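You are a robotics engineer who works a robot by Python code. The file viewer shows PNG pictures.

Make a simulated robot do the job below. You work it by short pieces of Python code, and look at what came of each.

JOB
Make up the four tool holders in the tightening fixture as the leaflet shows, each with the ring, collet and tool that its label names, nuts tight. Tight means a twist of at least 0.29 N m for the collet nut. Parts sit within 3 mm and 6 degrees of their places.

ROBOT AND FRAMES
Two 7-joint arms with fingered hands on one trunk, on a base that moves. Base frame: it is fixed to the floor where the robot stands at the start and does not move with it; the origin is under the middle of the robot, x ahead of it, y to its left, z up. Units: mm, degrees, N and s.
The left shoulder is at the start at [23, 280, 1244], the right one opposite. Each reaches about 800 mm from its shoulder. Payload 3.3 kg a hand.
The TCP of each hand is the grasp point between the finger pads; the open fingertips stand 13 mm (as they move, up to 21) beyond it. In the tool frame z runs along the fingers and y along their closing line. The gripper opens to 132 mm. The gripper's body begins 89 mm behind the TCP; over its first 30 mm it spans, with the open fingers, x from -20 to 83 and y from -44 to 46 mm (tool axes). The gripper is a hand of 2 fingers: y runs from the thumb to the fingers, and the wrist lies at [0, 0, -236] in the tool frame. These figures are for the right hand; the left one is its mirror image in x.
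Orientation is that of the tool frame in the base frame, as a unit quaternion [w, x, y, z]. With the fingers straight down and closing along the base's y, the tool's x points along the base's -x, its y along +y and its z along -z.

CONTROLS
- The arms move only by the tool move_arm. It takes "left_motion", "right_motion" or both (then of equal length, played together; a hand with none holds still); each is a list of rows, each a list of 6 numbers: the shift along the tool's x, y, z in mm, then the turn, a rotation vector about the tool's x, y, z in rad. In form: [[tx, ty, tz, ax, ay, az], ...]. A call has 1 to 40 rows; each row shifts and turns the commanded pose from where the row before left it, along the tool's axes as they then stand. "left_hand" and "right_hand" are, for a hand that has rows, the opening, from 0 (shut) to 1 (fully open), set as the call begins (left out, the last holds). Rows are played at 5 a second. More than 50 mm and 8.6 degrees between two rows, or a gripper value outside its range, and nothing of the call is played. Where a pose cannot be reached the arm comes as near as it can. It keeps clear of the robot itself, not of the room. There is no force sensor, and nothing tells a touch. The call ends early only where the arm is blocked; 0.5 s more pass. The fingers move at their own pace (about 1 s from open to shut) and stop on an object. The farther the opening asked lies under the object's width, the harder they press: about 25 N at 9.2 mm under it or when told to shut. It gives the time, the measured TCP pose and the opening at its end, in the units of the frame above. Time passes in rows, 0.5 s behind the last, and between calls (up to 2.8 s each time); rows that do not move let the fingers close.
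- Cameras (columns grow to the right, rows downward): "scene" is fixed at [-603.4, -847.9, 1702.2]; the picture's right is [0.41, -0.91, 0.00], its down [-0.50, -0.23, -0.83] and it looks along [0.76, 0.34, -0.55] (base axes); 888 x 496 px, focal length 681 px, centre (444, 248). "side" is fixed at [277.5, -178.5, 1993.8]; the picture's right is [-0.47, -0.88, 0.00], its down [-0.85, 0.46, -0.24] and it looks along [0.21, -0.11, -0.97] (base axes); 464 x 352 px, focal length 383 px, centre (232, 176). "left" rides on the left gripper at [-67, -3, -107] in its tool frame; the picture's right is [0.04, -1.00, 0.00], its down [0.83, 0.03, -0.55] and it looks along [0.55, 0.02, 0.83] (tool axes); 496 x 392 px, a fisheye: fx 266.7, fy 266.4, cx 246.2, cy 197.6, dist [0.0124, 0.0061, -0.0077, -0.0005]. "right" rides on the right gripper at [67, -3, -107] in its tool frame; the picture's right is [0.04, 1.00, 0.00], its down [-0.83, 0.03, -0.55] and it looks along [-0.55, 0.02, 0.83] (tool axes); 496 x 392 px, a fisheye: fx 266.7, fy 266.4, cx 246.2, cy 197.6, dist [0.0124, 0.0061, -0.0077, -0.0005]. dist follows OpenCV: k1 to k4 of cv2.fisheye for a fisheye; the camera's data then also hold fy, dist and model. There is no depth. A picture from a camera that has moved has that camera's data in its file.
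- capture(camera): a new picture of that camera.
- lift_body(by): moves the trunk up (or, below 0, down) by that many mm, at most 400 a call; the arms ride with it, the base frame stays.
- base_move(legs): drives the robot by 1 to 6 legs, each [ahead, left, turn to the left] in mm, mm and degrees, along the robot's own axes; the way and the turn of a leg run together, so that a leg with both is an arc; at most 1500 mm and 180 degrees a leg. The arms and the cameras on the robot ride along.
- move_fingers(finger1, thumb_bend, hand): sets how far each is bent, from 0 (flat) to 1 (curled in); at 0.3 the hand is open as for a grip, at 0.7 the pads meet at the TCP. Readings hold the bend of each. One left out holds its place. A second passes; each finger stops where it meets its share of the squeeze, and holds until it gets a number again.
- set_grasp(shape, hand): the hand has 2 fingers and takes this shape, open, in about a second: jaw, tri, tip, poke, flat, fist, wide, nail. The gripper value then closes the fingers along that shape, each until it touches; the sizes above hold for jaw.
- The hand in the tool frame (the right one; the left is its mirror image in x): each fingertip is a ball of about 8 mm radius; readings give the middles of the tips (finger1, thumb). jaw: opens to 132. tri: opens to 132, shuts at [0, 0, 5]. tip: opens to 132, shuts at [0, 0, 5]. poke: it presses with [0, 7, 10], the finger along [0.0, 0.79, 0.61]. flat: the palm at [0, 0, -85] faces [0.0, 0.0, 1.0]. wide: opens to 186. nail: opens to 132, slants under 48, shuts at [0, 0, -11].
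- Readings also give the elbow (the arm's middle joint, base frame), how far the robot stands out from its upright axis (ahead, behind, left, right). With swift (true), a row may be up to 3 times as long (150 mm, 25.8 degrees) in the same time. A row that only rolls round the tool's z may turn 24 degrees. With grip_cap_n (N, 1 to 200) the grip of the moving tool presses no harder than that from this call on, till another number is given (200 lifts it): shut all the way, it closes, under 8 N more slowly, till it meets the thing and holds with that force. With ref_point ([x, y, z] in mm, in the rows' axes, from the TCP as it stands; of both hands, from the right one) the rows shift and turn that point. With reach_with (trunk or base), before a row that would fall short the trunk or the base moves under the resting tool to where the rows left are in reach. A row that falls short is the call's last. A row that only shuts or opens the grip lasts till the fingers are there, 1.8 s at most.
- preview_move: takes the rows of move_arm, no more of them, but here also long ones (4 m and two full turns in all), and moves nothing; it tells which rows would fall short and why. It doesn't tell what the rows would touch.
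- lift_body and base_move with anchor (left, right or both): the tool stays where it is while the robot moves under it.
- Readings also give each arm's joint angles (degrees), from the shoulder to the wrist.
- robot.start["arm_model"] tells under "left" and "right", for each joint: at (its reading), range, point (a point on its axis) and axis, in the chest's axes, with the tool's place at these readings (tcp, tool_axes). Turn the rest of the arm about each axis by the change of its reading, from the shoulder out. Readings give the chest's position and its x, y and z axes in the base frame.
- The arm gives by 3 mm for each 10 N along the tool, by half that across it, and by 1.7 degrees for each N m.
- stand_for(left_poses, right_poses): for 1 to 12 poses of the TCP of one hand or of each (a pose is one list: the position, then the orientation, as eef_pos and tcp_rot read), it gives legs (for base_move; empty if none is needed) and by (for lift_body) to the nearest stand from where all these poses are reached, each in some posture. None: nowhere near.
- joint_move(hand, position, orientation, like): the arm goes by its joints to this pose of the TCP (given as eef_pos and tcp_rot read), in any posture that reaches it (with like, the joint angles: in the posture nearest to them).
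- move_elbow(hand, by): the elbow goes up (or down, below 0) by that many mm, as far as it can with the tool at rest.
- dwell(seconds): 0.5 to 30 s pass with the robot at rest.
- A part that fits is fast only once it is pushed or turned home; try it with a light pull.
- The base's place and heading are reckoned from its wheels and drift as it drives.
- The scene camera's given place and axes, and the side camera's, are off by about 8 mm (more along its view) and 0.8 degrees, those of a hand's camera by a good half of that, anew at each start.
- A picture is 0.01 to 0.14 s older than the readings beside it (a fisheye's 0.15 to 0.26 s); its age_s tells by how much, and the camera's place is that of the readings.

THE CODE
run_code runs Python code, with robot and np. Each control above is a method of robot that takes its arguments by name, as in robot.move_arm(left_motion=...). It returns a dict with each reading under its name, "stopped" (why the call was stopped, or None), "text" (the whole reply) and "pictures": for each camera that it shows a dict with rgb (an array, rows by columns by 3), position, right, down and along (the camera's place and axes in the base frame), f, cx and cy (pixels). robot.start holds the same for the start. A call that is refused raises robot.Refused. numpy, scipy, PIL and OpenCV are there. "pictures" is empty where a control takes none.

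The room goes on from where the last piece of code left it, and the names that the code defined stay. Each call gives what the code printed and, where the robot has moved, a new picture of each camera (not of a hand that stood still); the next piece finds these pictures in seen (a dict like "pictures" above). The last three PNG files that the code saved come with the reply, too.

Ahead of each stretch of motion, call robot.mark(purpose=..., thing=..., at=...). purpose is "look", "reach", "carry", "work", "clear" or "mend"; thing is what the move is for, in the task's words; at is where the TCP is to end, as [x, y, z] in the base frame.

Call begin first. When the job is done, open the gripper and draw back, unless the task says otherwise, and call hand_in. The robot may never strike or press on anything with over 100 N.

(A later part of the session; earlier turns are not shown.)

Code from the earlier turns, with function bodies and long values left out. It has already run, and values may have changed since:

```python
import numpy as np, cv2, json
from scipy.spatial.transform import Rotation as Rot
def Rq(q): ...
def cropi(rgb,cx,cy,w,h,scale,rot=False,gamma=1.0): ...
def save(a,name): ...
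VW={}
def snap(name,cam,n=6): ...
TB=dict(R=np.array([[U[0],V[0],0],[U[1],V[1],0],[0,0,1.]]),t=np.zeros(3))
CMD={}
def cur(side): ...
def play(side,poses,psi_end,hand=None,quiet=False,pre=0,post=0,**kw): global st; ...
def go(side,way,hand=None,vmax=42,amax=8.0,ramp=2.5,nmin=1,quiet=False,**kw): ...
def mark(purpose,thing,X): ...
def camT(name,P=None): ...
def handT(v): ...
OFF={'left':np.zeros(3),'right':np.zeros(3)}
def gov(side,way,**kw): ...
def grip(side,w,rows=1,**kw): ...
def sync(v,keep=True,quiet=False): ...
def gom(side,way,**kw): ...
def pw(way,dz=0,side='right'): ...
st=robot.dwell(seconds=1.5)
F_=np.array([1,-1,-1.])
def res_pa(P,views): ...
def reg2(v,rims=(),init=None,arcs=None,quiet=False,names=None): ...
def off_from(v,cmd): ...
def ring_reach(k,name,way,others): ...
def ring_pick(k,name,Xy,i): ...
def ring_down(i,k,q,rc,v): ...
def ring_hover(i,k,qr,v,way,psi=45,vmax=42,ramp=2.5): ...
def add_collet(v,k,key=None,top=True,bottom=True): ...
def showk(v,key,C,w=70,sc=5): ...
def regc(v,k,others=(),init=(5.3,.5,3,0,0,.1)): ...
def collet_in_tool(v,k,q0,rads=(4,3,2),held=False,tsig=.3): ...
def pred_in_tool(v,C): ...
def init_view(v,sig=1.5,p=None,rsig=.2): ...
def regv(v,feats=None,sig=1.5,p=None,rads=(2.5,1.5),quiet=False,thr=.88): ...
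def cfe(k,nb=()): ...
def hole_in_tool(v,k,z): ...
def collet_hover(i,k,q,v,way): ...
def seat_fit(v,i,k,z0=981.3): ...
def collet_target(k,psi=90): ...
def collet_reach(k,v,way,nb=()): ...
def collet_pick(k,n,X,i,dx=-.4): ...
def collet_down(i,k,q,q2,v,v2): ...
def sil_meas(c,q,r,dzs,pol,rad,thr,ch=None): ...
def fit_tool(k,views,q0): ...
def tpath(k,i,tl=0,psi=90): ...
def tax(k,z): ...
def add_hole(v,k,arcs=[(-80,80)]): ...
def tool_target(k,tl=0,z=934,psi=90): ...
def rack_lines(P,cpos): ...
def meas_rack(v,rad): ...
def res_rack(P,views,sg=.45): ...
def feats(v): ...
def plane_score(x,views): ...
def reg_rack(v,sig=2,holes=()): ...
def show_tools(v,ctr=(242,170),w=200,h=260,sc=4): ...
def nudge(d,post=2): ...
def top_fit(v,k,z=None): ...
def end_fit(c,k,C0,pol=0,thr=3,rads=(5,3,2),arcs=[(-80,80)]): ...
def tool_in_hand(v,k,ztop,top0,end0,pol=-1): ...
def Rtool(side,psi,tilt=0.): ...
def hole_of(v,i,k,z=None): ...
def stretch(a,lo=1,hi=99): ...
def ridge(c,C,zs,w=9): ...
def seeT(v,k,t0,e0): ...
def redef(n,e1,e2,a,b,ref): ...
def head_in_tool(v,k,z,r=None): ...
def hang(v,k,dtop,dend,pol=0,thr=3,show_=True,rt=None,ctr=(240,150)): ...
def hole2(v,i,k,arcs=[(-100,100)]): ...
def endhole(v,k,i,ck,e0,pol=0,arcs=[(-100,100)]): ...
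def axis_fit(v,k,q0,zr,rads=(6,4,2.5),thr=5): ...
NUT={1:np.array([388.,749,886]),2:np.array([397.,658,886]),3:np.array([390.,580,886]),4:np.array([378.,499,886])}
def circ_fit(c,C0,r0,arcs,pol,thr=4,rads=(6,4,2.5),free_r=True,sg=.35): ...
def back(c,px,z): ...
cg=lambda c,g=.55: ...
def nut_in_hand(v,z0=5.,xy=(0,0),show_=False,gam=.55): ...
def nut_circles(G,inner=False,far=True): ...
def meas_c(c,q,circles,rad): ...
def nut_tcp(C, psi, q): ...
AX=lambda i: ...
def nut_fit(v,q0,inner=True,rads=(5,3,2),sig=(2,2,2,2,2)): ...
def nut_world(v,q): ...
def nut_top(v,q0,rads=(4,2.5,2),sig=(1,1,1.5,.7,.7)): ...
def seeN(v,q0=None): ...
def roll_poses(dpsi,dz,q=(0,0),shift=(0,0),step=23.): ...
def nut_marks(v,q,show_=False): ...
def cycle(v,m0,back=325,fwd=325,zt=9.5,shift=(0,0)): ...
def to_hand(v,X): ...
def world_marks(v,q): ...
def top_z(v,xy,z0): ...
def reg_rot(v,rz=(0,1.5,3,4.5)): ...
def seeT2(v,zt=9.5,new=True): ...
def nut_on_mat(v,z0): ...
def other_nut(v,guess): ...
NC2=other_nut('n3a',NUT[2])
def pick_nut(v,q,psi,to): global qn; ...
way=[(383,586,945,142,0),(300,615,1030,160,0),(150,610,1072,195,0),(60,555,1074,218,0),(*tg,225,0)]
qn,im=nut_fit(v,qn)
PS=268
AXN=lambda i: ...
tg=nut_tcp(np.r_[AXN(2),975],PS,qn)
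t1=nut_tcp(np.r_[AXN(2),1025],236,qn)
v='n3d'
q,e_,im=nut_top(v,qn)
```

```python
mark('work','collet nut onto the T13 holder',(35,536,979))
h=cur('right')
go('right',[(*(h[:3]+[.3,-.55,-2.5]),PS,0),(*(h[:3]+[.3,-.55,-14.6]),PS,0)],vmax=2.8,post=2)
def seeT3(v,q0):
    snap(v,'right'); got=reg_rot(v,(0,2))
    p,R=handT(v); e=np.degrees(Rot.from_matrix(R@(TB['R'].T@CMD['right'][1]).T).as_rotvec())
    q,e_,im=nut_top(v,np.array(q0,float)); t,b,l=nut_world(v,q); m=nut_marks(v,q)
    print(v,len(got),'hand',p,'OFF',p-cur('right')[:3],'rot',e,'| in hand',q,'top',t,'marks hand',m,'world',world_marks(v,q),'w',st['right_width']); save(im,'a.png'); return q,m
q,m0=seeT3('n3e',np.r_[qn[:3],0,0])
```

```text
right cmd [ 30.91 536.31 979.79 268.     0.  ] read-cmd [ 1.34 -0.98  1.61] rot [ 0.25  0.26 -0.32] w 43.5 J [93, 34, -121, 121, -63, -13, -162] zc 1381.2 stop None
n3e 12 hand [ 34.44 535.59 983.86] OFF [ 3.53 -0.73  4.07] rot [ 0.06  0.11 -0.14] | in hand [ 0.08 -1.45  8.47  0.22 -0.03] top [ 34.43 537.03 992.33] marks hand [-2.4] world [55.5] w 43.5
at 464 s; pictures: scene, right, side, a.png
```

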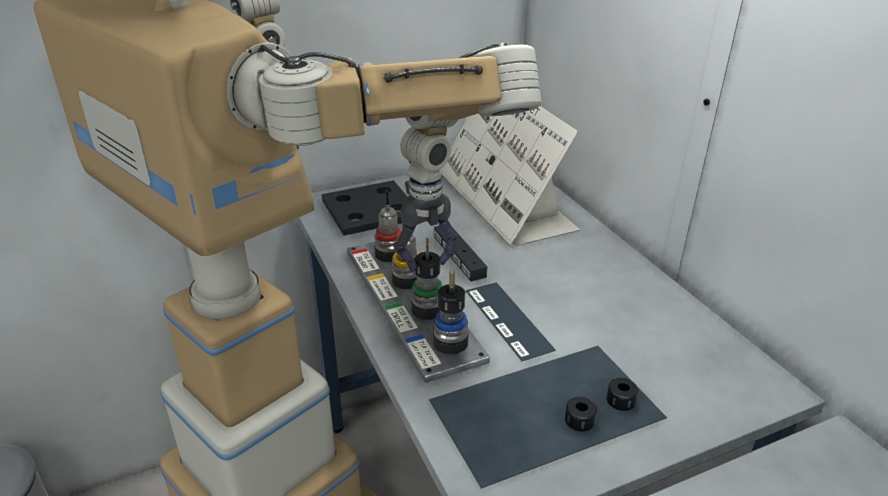

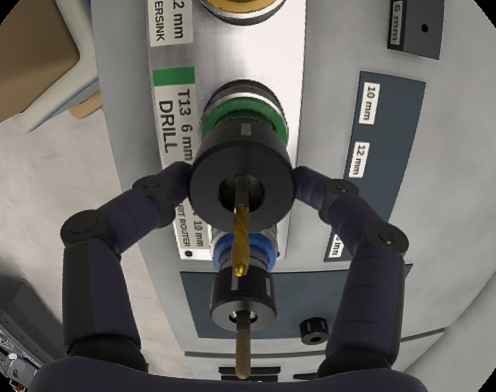

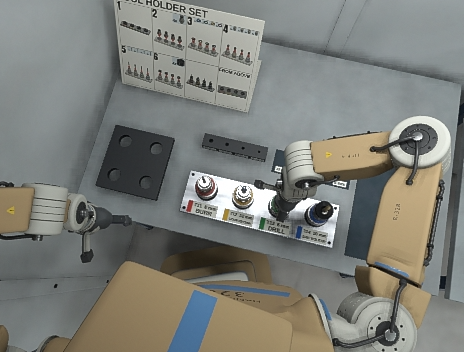

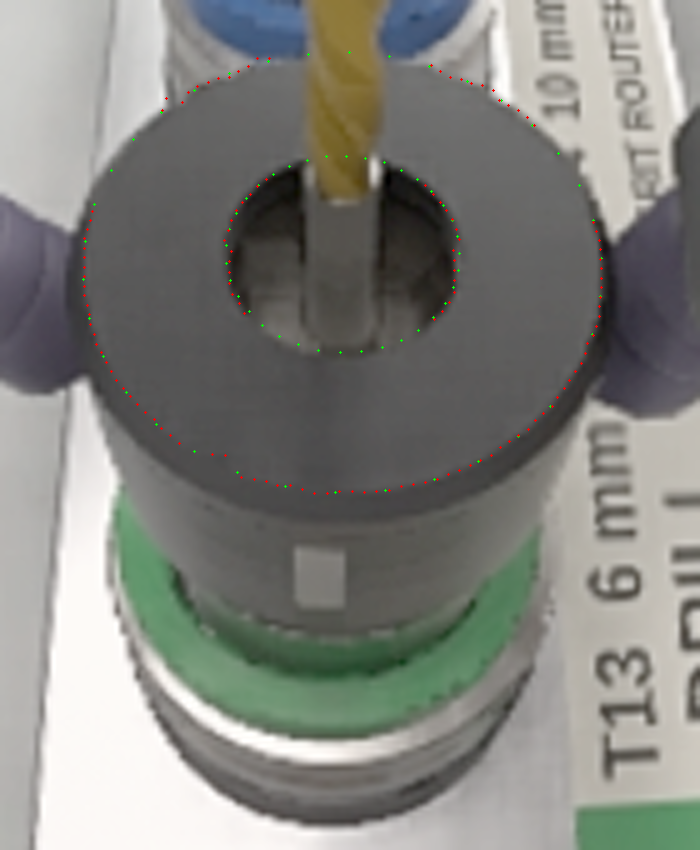

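```python
TOT=0
P_,pe=roll_poses(-324,-1.7,q[:2]); play('right',P_,pe,post=3); TOT+=324
q,m1=seeT3('n3f',np.r_[q[:3],0,0])
def slip_of(m_before,m_after,back=0): return round(float(np.mean([(a-(m_before[0]-back)+30)%60-30 for a in m_after])),1)
print('slip',slip_of(m0,m1))
```

```text
right cmd [ 31.76 536.61 978.09 -56.     0.  ] read-cmd [ 1.53 -0.48  1.71] rot [ 0.14  0.21 -0.15] w 44.0 J [86, 37, -111, 121, -72, -15, 161] zc 1379.9 stop None
n3f 12 hand [ 35.5  535.3  982.19] OFF [ 3.74 -1.31  4.1 ] rot [ 0.23  0.15 -0.14] | in hand [-0.01 -1.44  8.23 -0.19 -0.13] top [ 34.73 536.46 990.43] marks hand [-2.4] world [31.5] w 44.0
slip 0.0
at 468 s; pictures: scene, right, side, a.png
```

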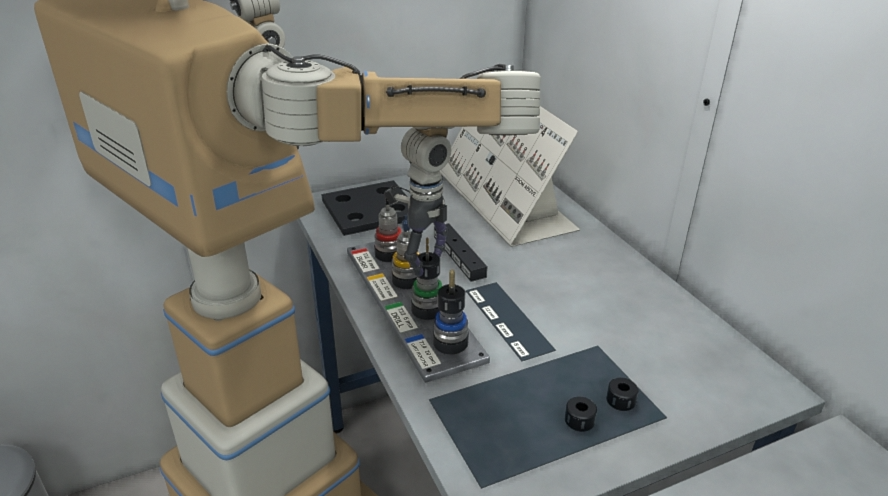

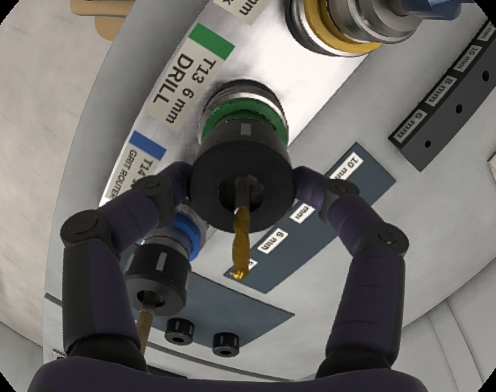

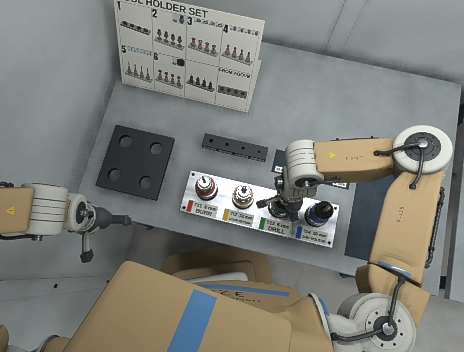

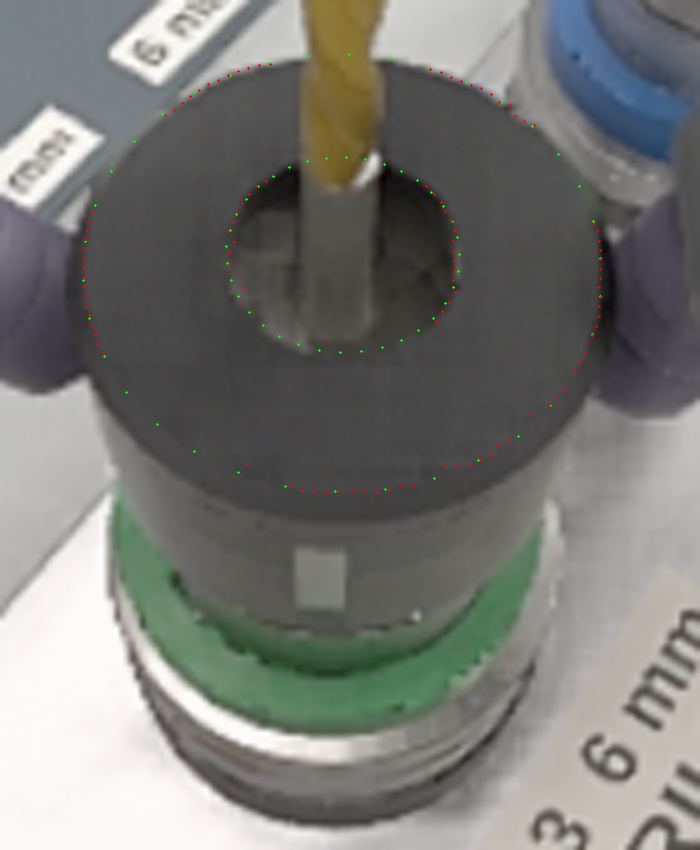

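```python
def stroke(v,m0,q,back=324,fwd=324,press=0.,step=23.,post=3):
    global TOT
    sh=(Rtool('right',cur('right')[3],0)@(np.r_[q[:2],0]*F_))[:2]
    P_,pe=roll_poses(back,0,shift=sh); play('right',P_,pe,hand=60/132,pre=1,post=1,quiet=True)
    P_,pe=roll_poses(-fwd,-1.5*fwd/360-press,step=step); play('right',P_,pe,hand=0,pre=1,post=post); TOT+=fwd
    q,m=seeT3(v,np.array([0,0,9.5,0,0])); print('slip',slip_of(m0,m,back) if m else None,'total',TOT); return q,m
q,m2=stroke('n3g',m1,q)
```

```text
right cmd [ 30.96 537.8  976.74 -56.     0.  ] read-cmd [ 1.66 -0.93  0.56] rot [ 0.    0.   -0.24] w 44.2 J [85, 37, -110, 119, -71, -15, 159] zc 1385.8 stop None
n3g 12 hand [ 35.14 536.23 979.48] OFF [ 4.18 -1.57  2.74] rot [-0.16  0.07 -0.18] | in hand [ 0.15 -0.8   9.92 -0.15 -0.06] top [ 34.59 536.84 989.39] marks hand [-23.9, 35.2] world [9.9, 9.0] w 44.2
slip 2.0 total 648
at 478 s; pictures: scene, side, a.png
```

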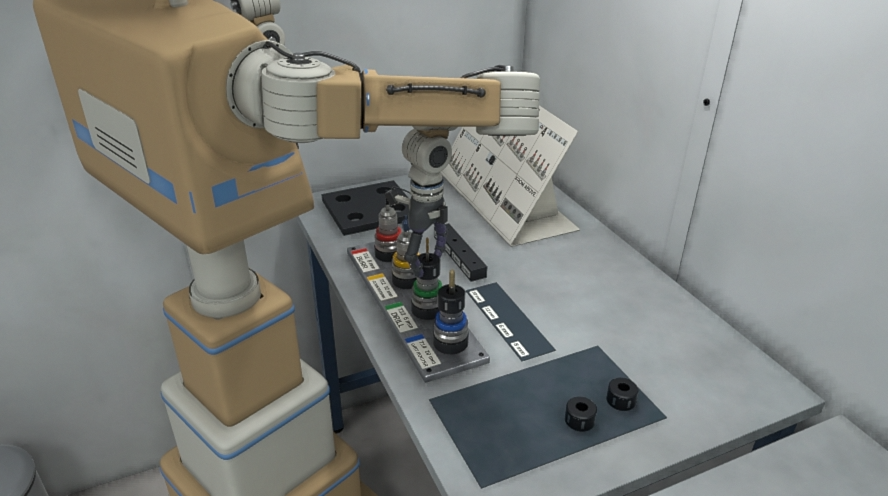

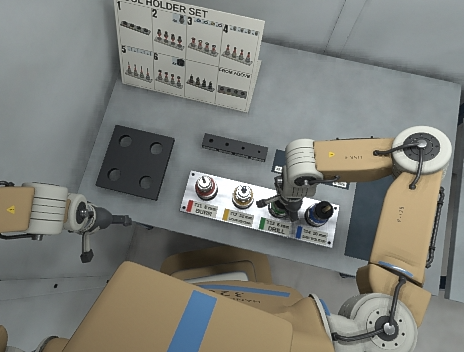

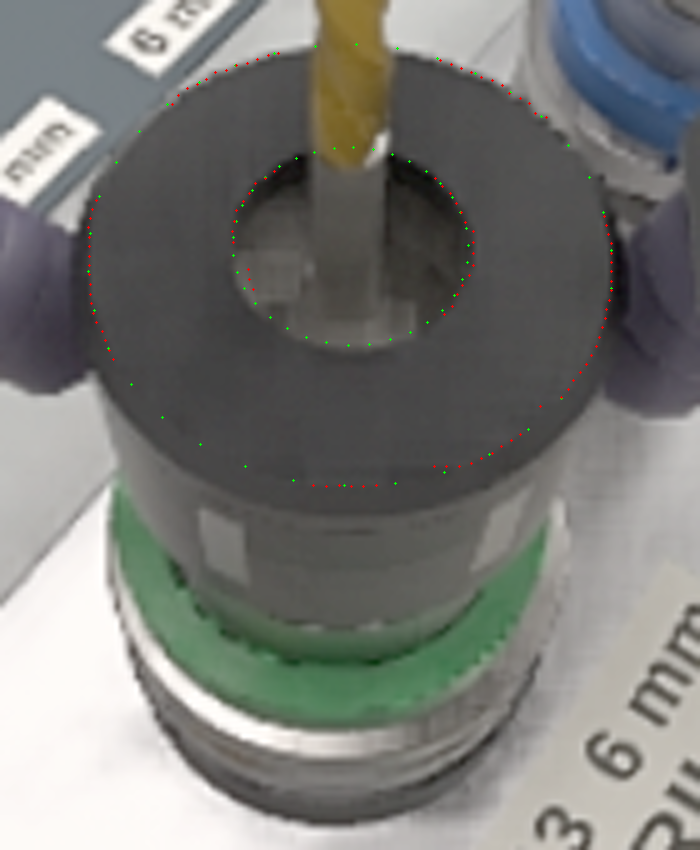

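```python
q,m3=stroke('n3h',m2,q*[.6,.6,1,1,1])
```

```text
right cmd [ 30.62 538.15 975.39 -56.     0.  ] read-cmd [ 3.45 -1.85 -0.49] rot [-0.09  0.24 -0.07] w 44.0 J [83, 37, -107, 119, -73, -16, 159] zc 1384.0 stop None
n3h 12 hand [ 35.19 536.46 978.06] OFF [ 4.58 -1.68  2.67] rot [-0.18  0.13  0.02] | in hand [ 0.33 -0.7  10.02 -0.12 -0.03] top [ 34.55 536.89 988.08] marks hand [10.1, 57.2] world [44.1, 31.2] w 44.0
slip -8.5 total 972
at 488 s; pictures: scene, side, a.png
```

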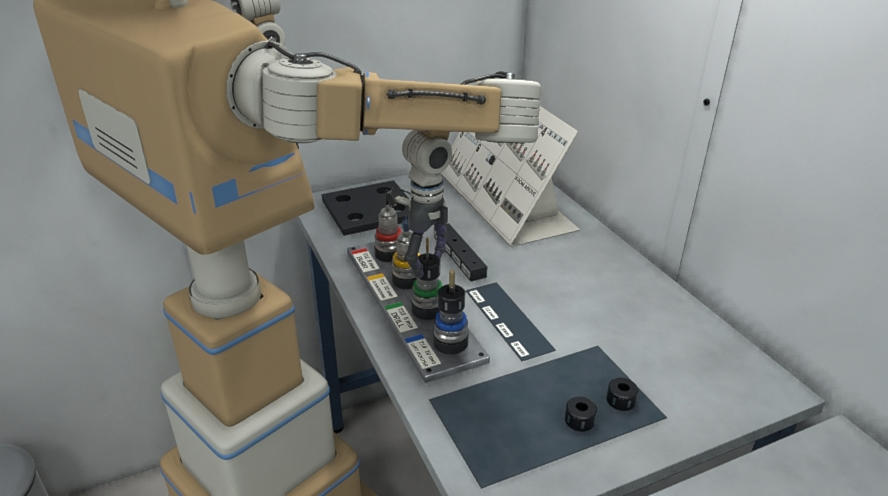

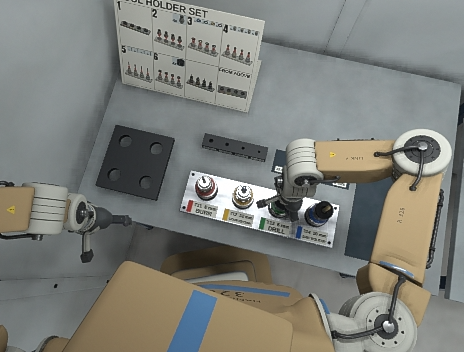

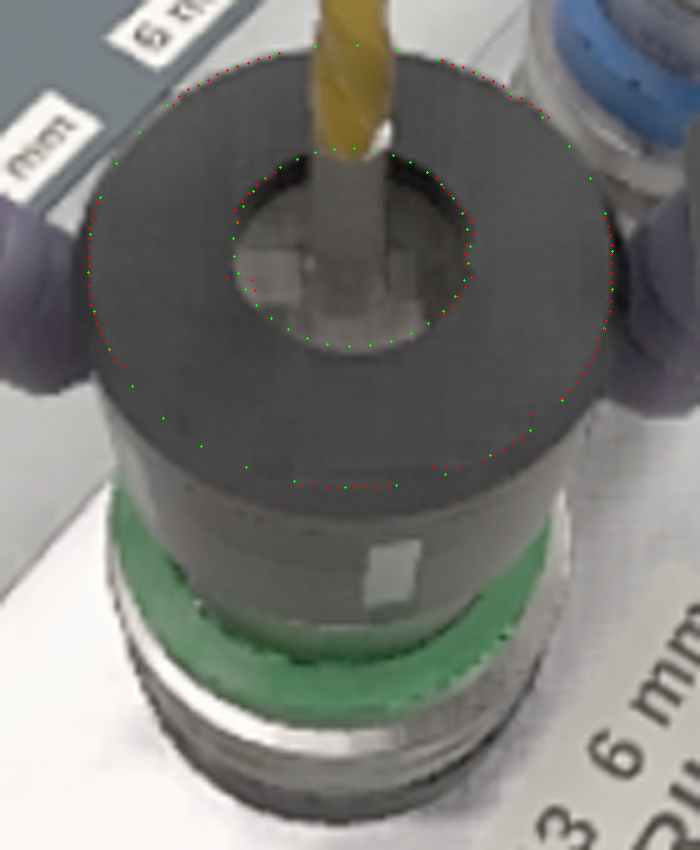

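```python
q,m4=stroke('n3i',m3[:1],q*[.5,.5,1,1,1],back=125,fwd=60,press=1.5,step=12,post=1)
```

```text
right cmd [ 30.29 538.35 973.64   9.     0.  ] read-cmd [ 2.59 -0.57  0.06] rot [ 0.15 -0.05  0.05] w 43.9 J [85, 36, -112, 119, -70, -15, 94] zc 1385.2 stop None
n3i 13 hand [ 35.19 535.8  977.11] OFF [ 4.9  -2.54  3.47] rot [-0.05  0.14  1.21] | in hand [-0.54 -0.57 11.13 -2.89 -0.77] top [ 34.56 536.25 988.24] marks hand [-64.8, 6.0, 62.6] world [35.4, 46.2, 42.8] w 43.9
slip -3.8 total 1032
at 493 s; pictures: scene, right, side, a.png
```

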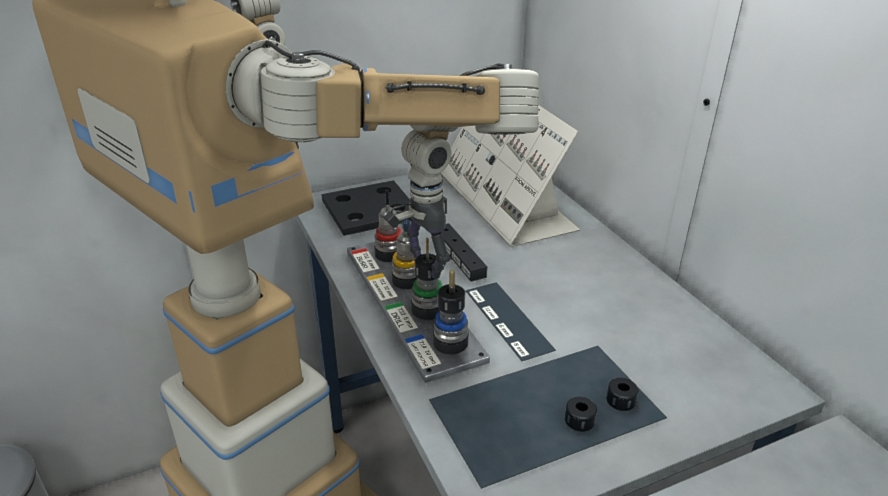

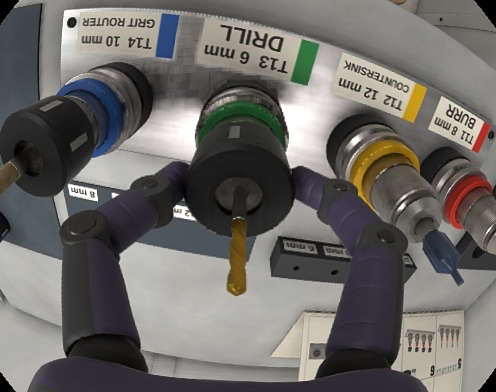

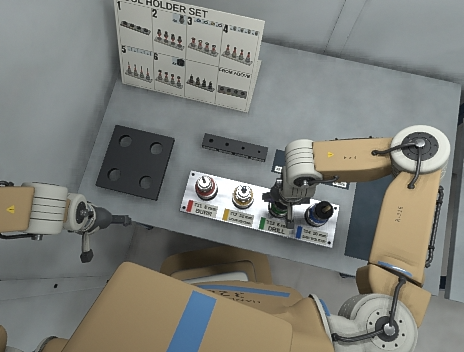

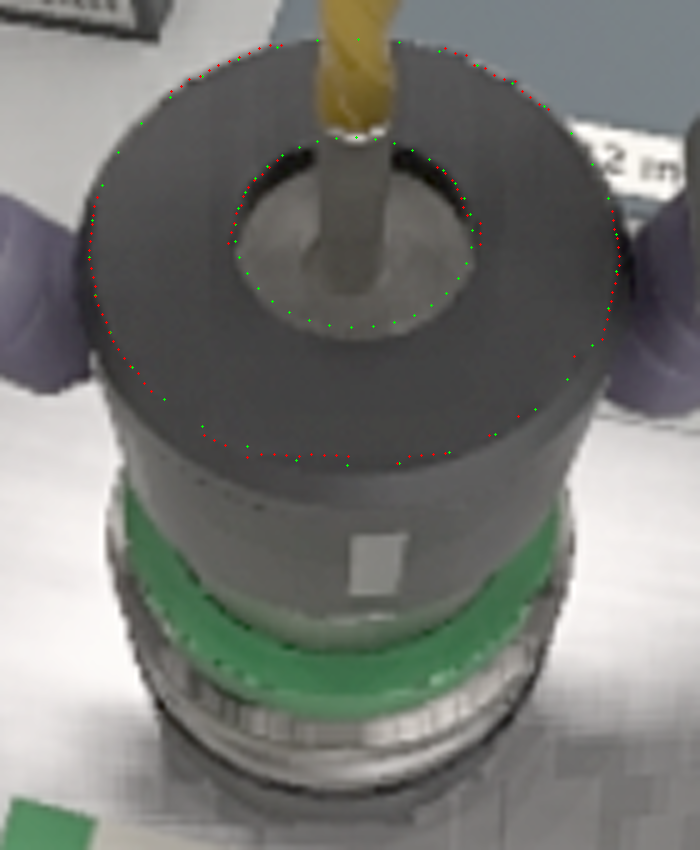

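```python
P_,pe=roll_poses(-62,-.8,(-.2,-.4),step=10); play('right',P_,pe,post=1); TOT+=62
q,m5=seeT3('n3j',np.array([0,-.5,10.5,0,0])); print(st['right_fingertips'])
```

```text
right cmd [ 29.94 538.04 972.84 -53.     0.  ] read-cmd [ 2.96 -2.53  1.06] rot [ 0.02  0.23 -0.39] w 43.7 J [84, 37, -109, 119, -72, -16, 156] zc 1381.9 stop None
n3j 13 hand [ 34.33 536.52 976.84] OFF [ 4.39 -1.52  4.  ] rot [-0.28  0.25  0.63] | in hand [-0.36 -0.54 11.44 -1.24  0.05] top [ 34.34 537.23 988.28] marks hand [6.6, 56.9] world [44.2, 34.5] w 43.7
[[-0.2, 29.5, 4.7], [0.3, -28.9, 3.6]]
at 495 s; pictures: scene, right, side, a.png
```

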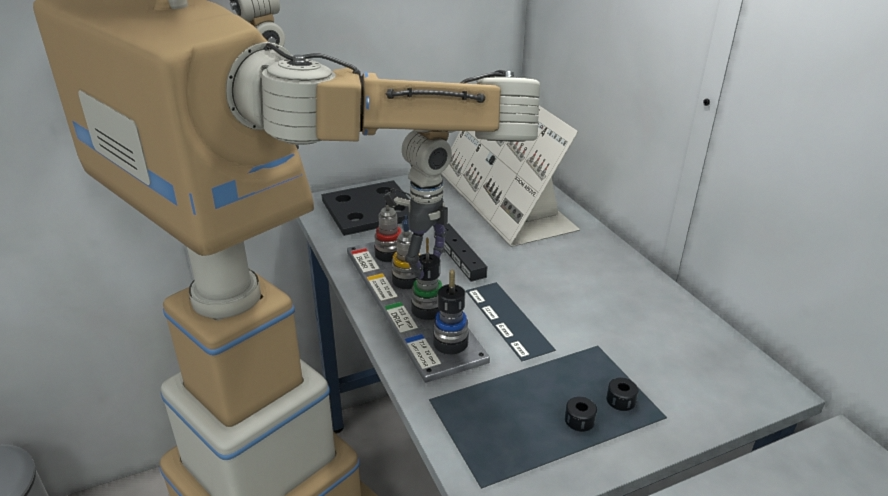

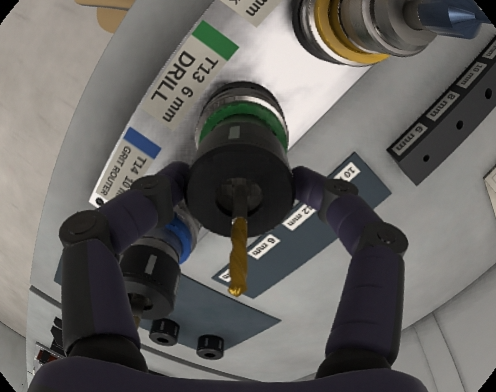

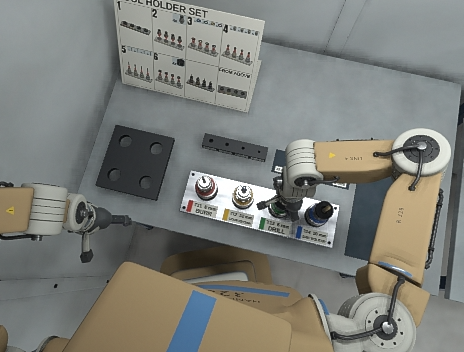

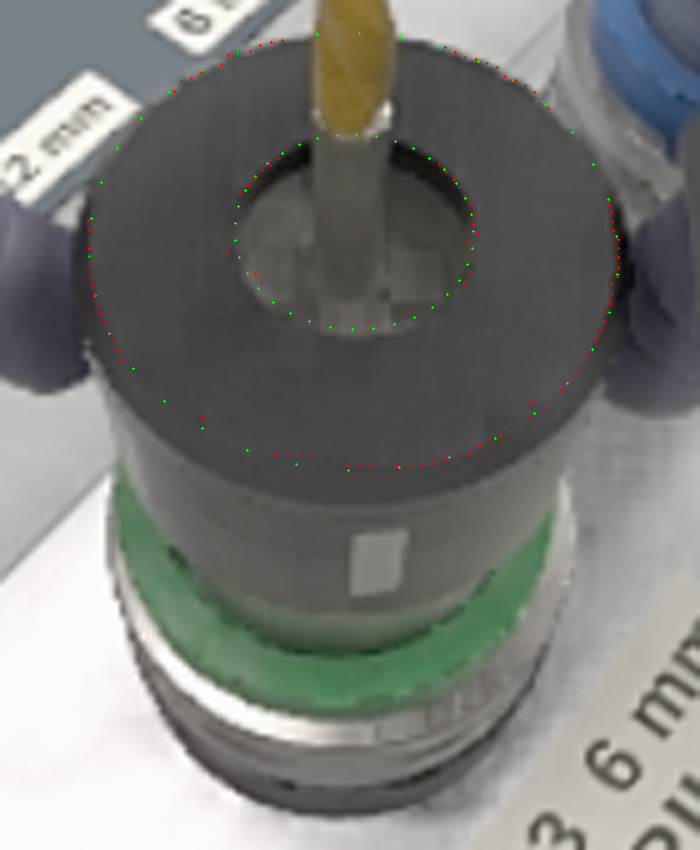

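```python
def give():
    Rm=Rq(st['right_tcp_rot']); return float(np.degrees(Rot.from_matrix(Rm@CMD['right'][1].T).as_rotvec())[2])
def best_mark(v,zt=11.):
    """the clearest mark near the middle, in the hand frame"""
    q=np.array([0,-.3,zt,0,0]); m=[a for a in nut_marks(v,q) if abs(a)<46]; return m
def feel(name,steps,m_ref,qq=(0,0),press=.35,first_hand=None):
    global TOT
    for j,a in enumerate(steps):
        P_,pe=roll_poses(-a,-1.5*a/360-(press if j else 1.2),qq,step=12); kw=dict(hand=0,pre=1) if (j==0 and first_hand) else {}
        play('right',P_,pe,quiet=True,**kw); TOT+=a
        v='%s%d'%(name,j); snap(v,'right',3); m=best_mark(v); sl=slip_of([m_ref],m) if m else None
        print('total',TOT,'give',round(give(),2),'marks',m,'slip',sl,'w',st['right_width'],'J7',st['right_joint angles'][6],'read-cmd',(TB['R'].T@(np.array(st['right_eef_pos'])-CMD['right'][0])))
        if sl is None or abs(sl)>4.5 or st['right_width']<41: return v
    return v
sh=(Rtool('right',cur('right')[3],0)@(np.r_[-.1,-.3,0]*F_))[:2]
P_,pe=roll_poses(180,1.5,shift=sh); play('right',P_,pe,hand=60/132,pre=1,post=1,quiet=True)
v=feel('n3k',[30,28,30,32,30,28],6.6-180,first_hand=True)
save(cropi(VW[v]['rgb'],240,160,140,170,5,True,.55),'a.png')
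```

```text
total 1124 give -0.04 marks [10.3] slip 3.7 w 44.0 J7 7.5 read-cmd [ 2.12 -1.79  1.29]
total 1152 give 0.92 marks [-40.6, 17.6] slip 11.9 w 44.1 J7 33.6 read-cmd [ 2.34 -1.59  1.25]
at 502 s; pictures: scene, right, side, a.png
```

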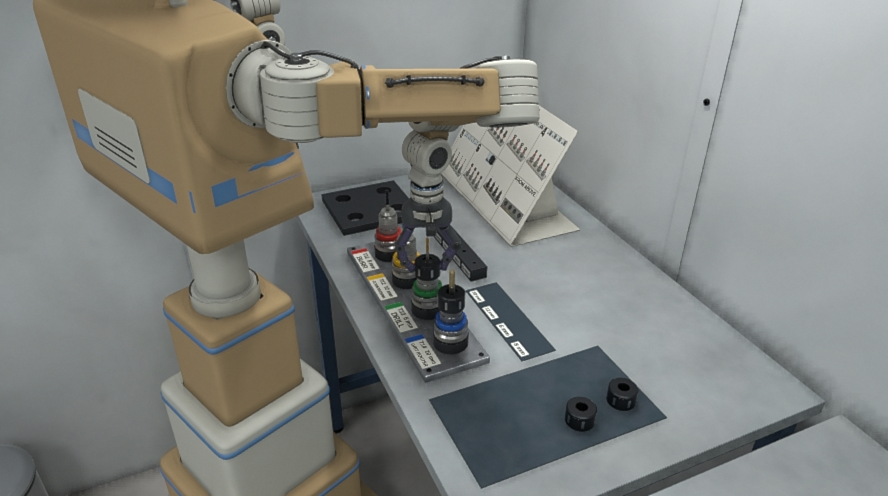

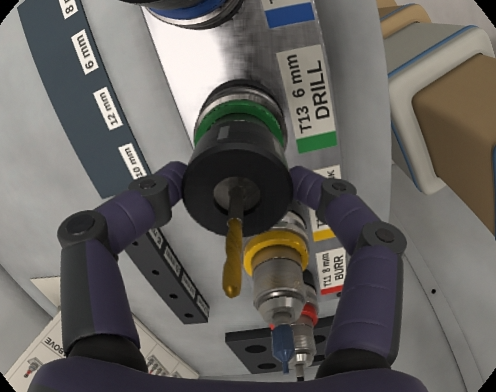

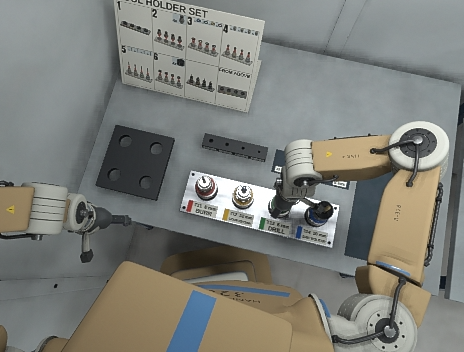

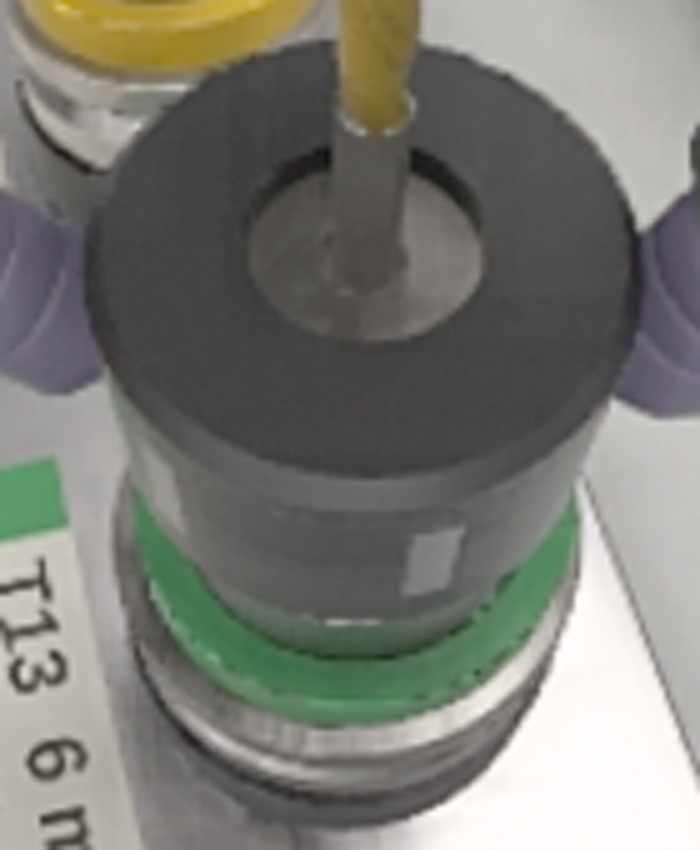

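```python
print(cur('right'))
mark('clear','collet nut on T13',(35,536,1062))
grip('right',72,rows=1,quiet=True)
OFF['right']=np.array([4.5,-1.8,3.])
tg=NC2+[5.3,-1.7,3.8]+[0,0,19]
way=[(35,536.5,1030,74,0),(45,550,1064,82,0),(180,615,1045,105,0),(340,655,975,130,0),(tg[0]-4,tg[1],935,139,0),(*tg,140,0)]
print(pw(way))
mark('reach','collet nut',(*tg[:2],879))
gom('right',way,vmax=42,post=2)
q=nut_on_mat('n2a',-19); NC1=other_nut('n2a',NUT[1])
```

```text
[ 29.84 538.34 972.55  69.     0.  ]
every row is in reach
right cmd [391.38 659.65 904.39 140.     0.  ] read-cmd [ 1.12 -2.54  0.31] rot [ 0.11  0.12 -0.1 ] w 71.3 J [77, 72, -124, 66, -44, 13, -116] zc 1383.7 stop None
n2a nut in hand [ -0.4    0.61 -18.63  -0.07  -0.01] 0.61
next nut [386.67 749.23 889.53] 10.404190588850547 0.11 cmd [381.01 750.58 885.76]
at 507 s; pictures: scene, right, side, a.png
```

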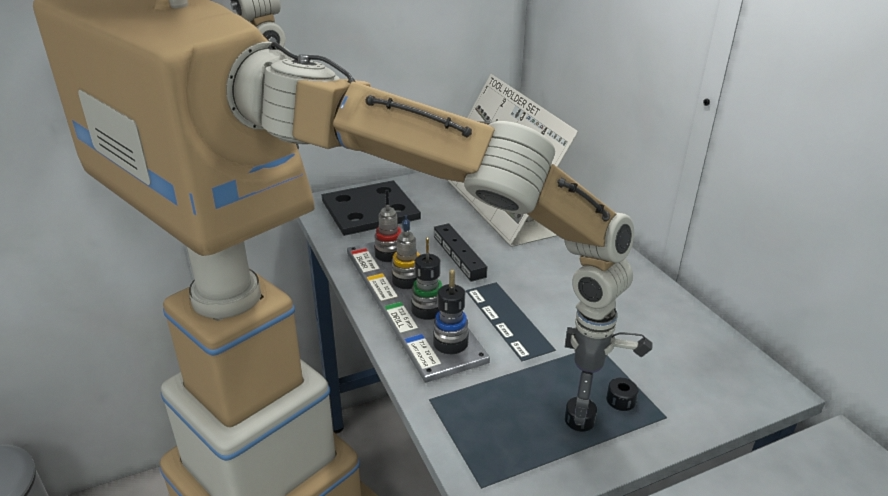

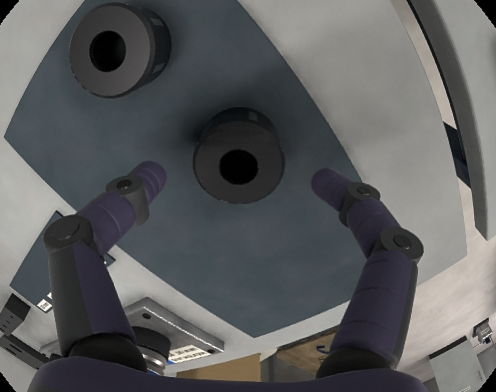

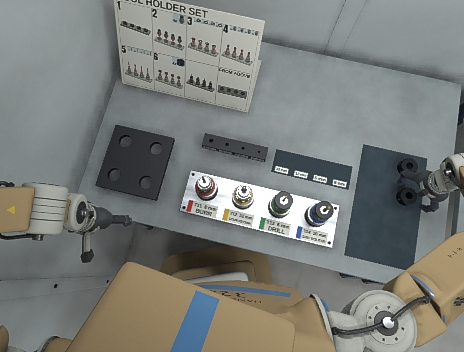

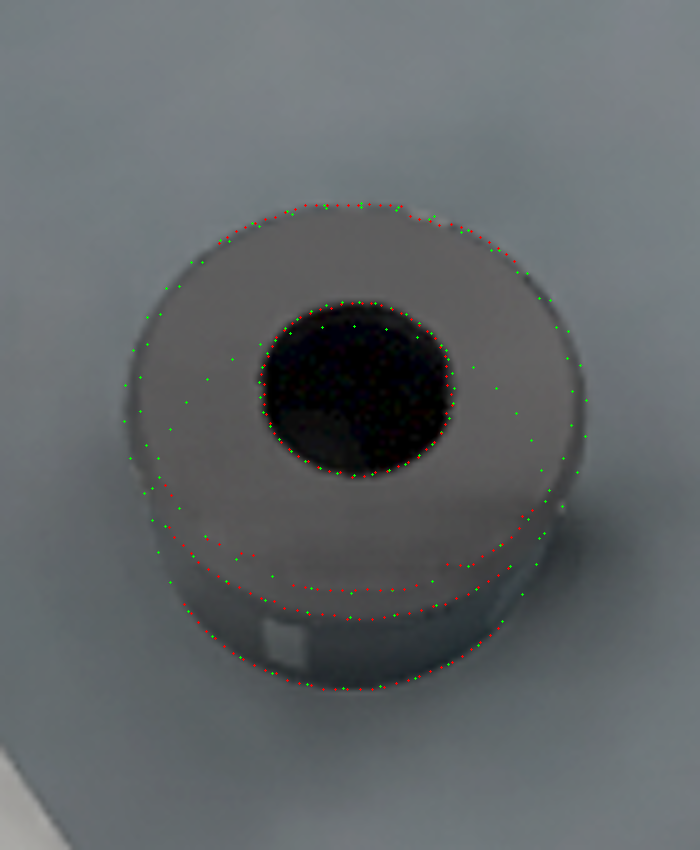

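```python
pick_nut('n2b',q,140,1)
tg=nut_tcp(np.r_[AXN(1),1036],240,qn); print(tg)
way=[(385,660,945,142,0),(290,655,1020,158,0),(80,630,1062,200,0),(-50,565,1066,232,0),(*tg,240,0)]
print(pw(way+[(tg[0],tg[1],980,272,0)]))
```

```text
right cmd [390.66 659.74 898.26 140.     0.  ] read-cmd [ 3.05 -2.62  0.14] rot [-0.    0.23 -0.1 ] w 43.8 J [75, 72, -124, 65, -43, 14, -116] zc 1383.7 stop None
[[0.2, 29.3, 5.4], [0.0, -29.4, 4.4]]
n2b nut in hand [ 1.5  -0.84  6.81 -0.11 -0.53] 0.55
[ -74.11  534.98 1060.13]
every row is in reach
at 511 s; pictures: scene, right, side, a.png
```

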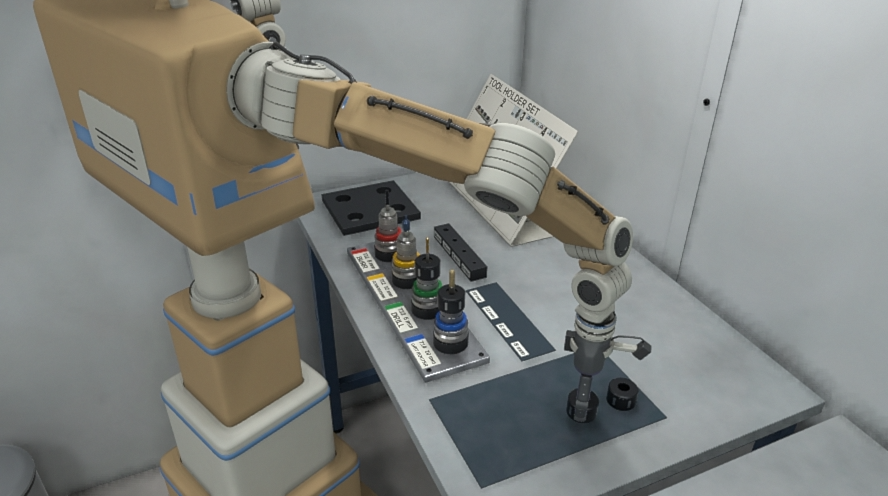

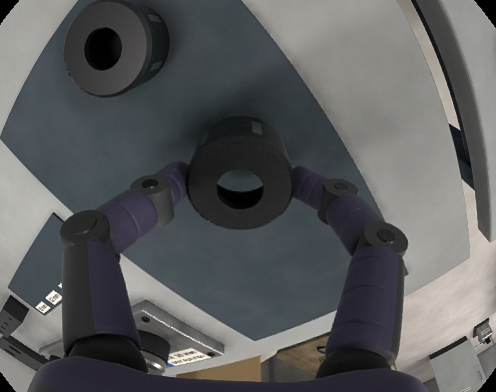

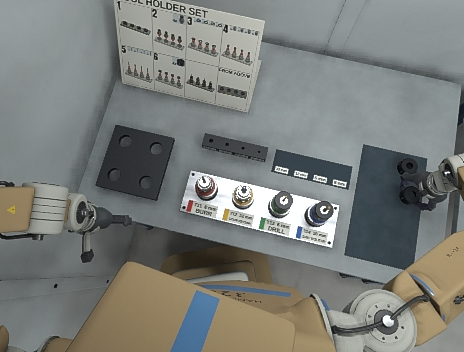

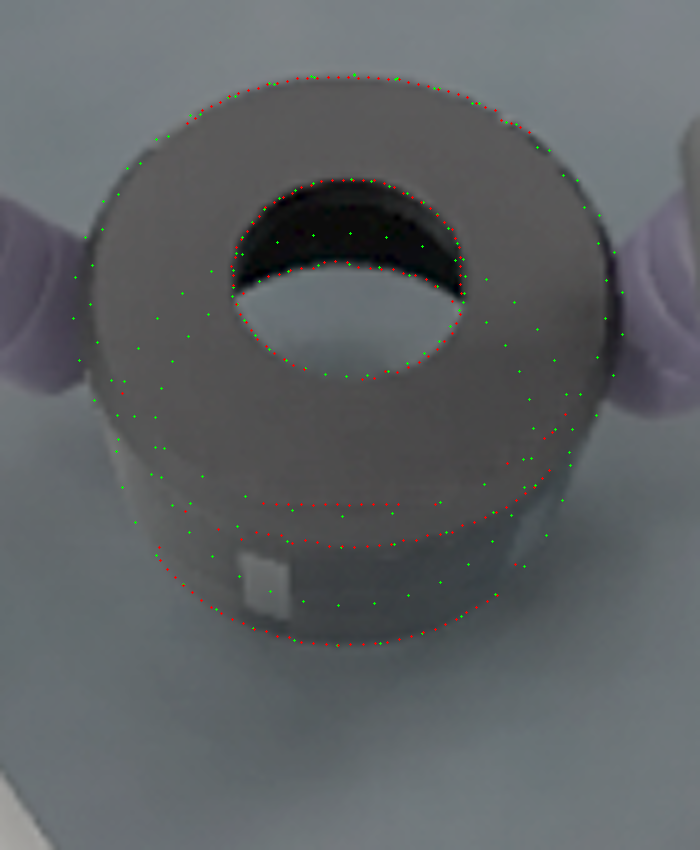

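```python
gom('right',way,vmax=34,ramp=3.5,post=2)
v='n2c'; snap(v,'right'); regv(v); sync(v)
qn,im=nut_fit(v,qn); print(nut_world(v,qn),AXN(1)); save(im,'a.png')
```

```text
right cmd [ -78.76  536.78 1056.38  240.      0.  ] read-cmd [ 1.6  -1.81  0.22] rot [-0.07 -0.09 -0.24] w 42.9 J [100, 16, -109, 110, -71, 4, -124] zc 1383.1 stop None
n2c ['L0a', 'L0b', 'L1a', 'M0', 'M1', 'M2', 'K2', 'K3', 'M1a', 'M1b', 'M0a', 'M0b', 'MC1', 'M2a', 'M2b'] res 0.19  hand [ -74.    534.17 1060.24] moved from guess [ 0.23 -0.75  0.15  0.04  0.02 -0.13]
sync n2c hand [ -74.    534.17 1060.24] OFF [ 4.76 -2.61  3.85] rot [ 0.09  0.12 -0.08]
n2c nut in hand [ 2.66 -0.48  6.95  0.58 -0.05] 0.82
(array([ -76.05,  535.92, 1067.2 ]), array([ -75.85,  535.78, 1036.25]), array([-0.35,  0.25])) [-75.18 536.23]
at 517 s; pictures: scene, right, side, a.png
```

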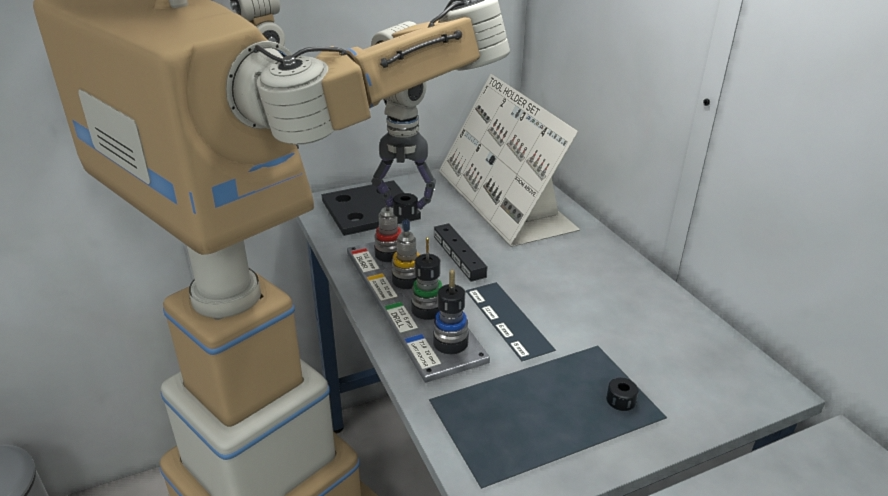

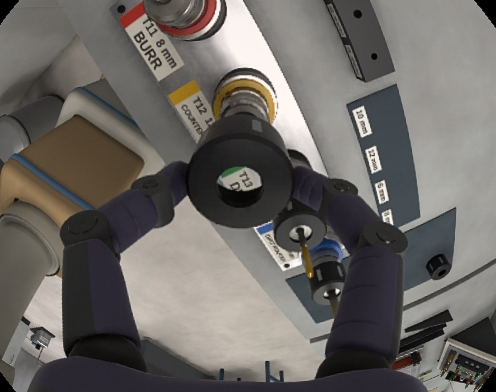

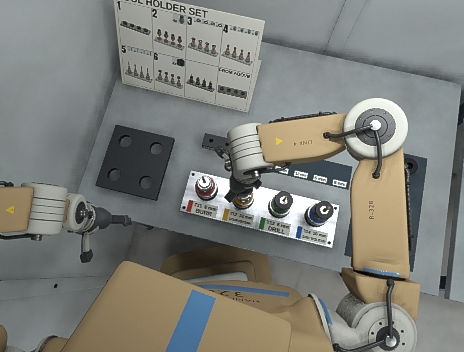

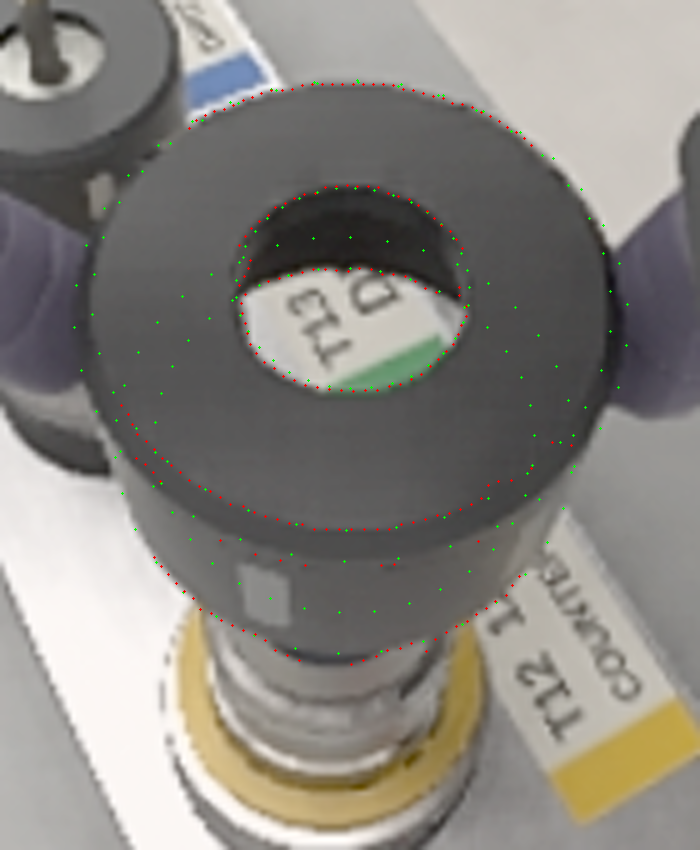

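```python
PS=272
qa=qn+[.25,0,0,0,0]; qb=qn+[.6,0,0,0,0]
tg=nut_tcp(np.r_[AXN(1),975],PS,qb); t1=nut_tcp(np.r_[AXN(1),1015],251,qa); t2=nut_tcp(np.r_[AXN(1),995],262,qa)
gov('right',[(*(t1+[0,-.3,0]),251,0),(*(t2+[0,-.6,0]),262,0),(*(tg+[0,-.8,0]),PS,0)],vmax=11,post=2)
v='n2d'; snap(v,'right'); regv(v); sync(v)
q,e_,im=nut_top(v,qb); print(q,nut_world(v,np.r_[q[:3],qn[3:]]),AXN(1)); save(im,'a.png')
```

```text
right cmd [-76.98 537.69 995.14 272.     0.  ] read-cmd [ 2.19 -3.55  0.16] rot [-0.04 -0.11 -0.16] w 43.1 J [96, 13, -118, 106, -62, -2, -159] zc 1380.9 stop None
n2d ['L1a', 'L1b', 'L2b', 'L3a', 'M2', 'M3', 'K1', 'K2', 'K3', 'M1b', 'MC1', 'M3b', 'M2a', 'M2b', 'L2c'] res 0.57  hand [-72.53 535.08 997.59] moved from guess [-0.64 -0.13 -1.6   0.01 -0.18  0.1 ]
sync n2d hand [-72.53 535.08 997.59] OFF [ 4.45 -2.61  2.45] rot [ 0.06 -0.08  0.15]
[ 2.51 -0.77  6.7   1.26 -0.11] (array([ -75.07,  535.76, 1004.29]), array([-74.72, 535.77, 973.35]), array([-0.66, -0.03])) [-75.18 536.23]
at 519 s; pictures: scene, right, side, a.png
```

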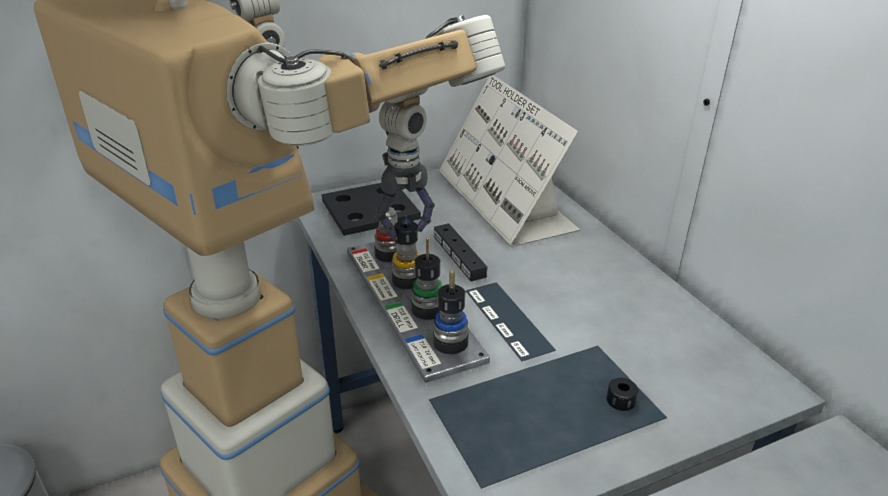

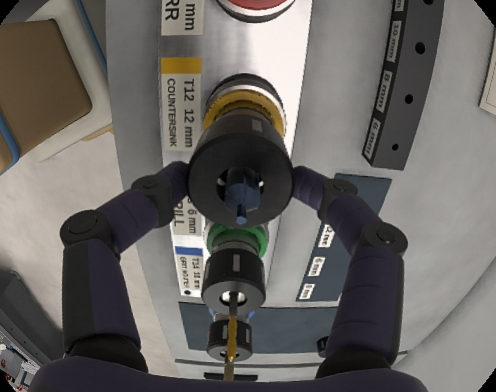

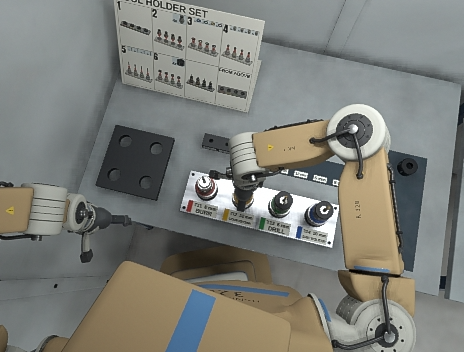

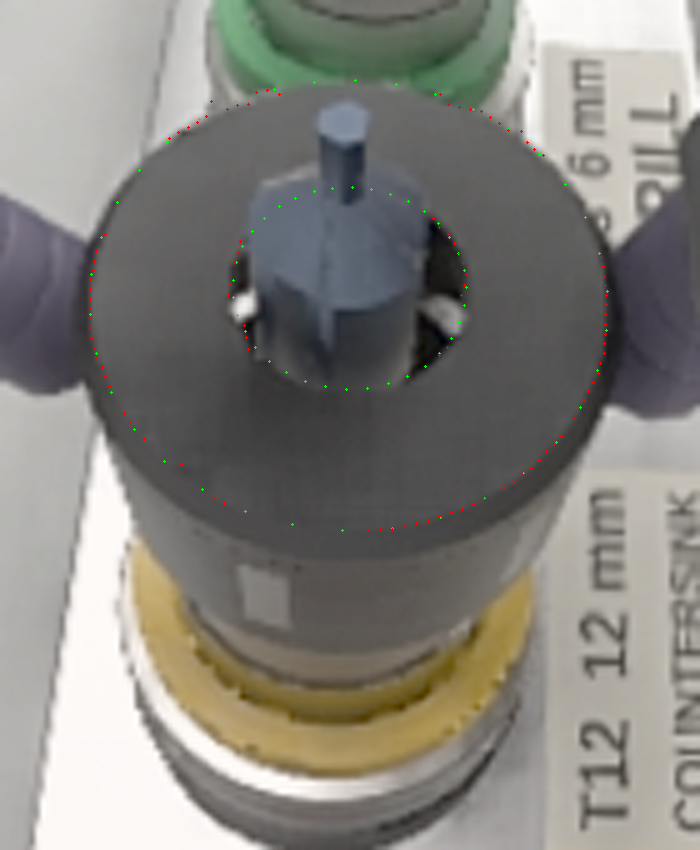

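```python
mark('work','collet nut onto the T12 holder',(-75,536,979))
h=cur('right')
go('right',[(*(h[:3]+[-.5,.5,-1.8]),PS,0),(*(h[:3]+[-.5,.5,-13]),PS,0)],vmax=2.6,post=2)
q,m0=seeT3('n2e',np.r_[q[:3],0,0])
```

```text
right cmd [-77.48 538.19 982.14 272.     0.  ] read-cmd [ 1.66 -3.36 -0.14] rot [-0.04 -0.11 -0.16] w 43.1 J [94, 13, -119, 104, -62, -3, -160] zc 1380.9 stop None
n2e 14 hand [-72.7  535.8  985.22] OFF [ 4.79 -2.39  3.08] rot [ 0.1  -0.07  0.02] | in hand [ 2.41 -0.78  6.88 -0.24  0.  ] top [-75.14 536.49 992.09] marks hand [-14.9] world [47.1] w 43.1
at 521 s; pictures: scene, right, side, a.png
```

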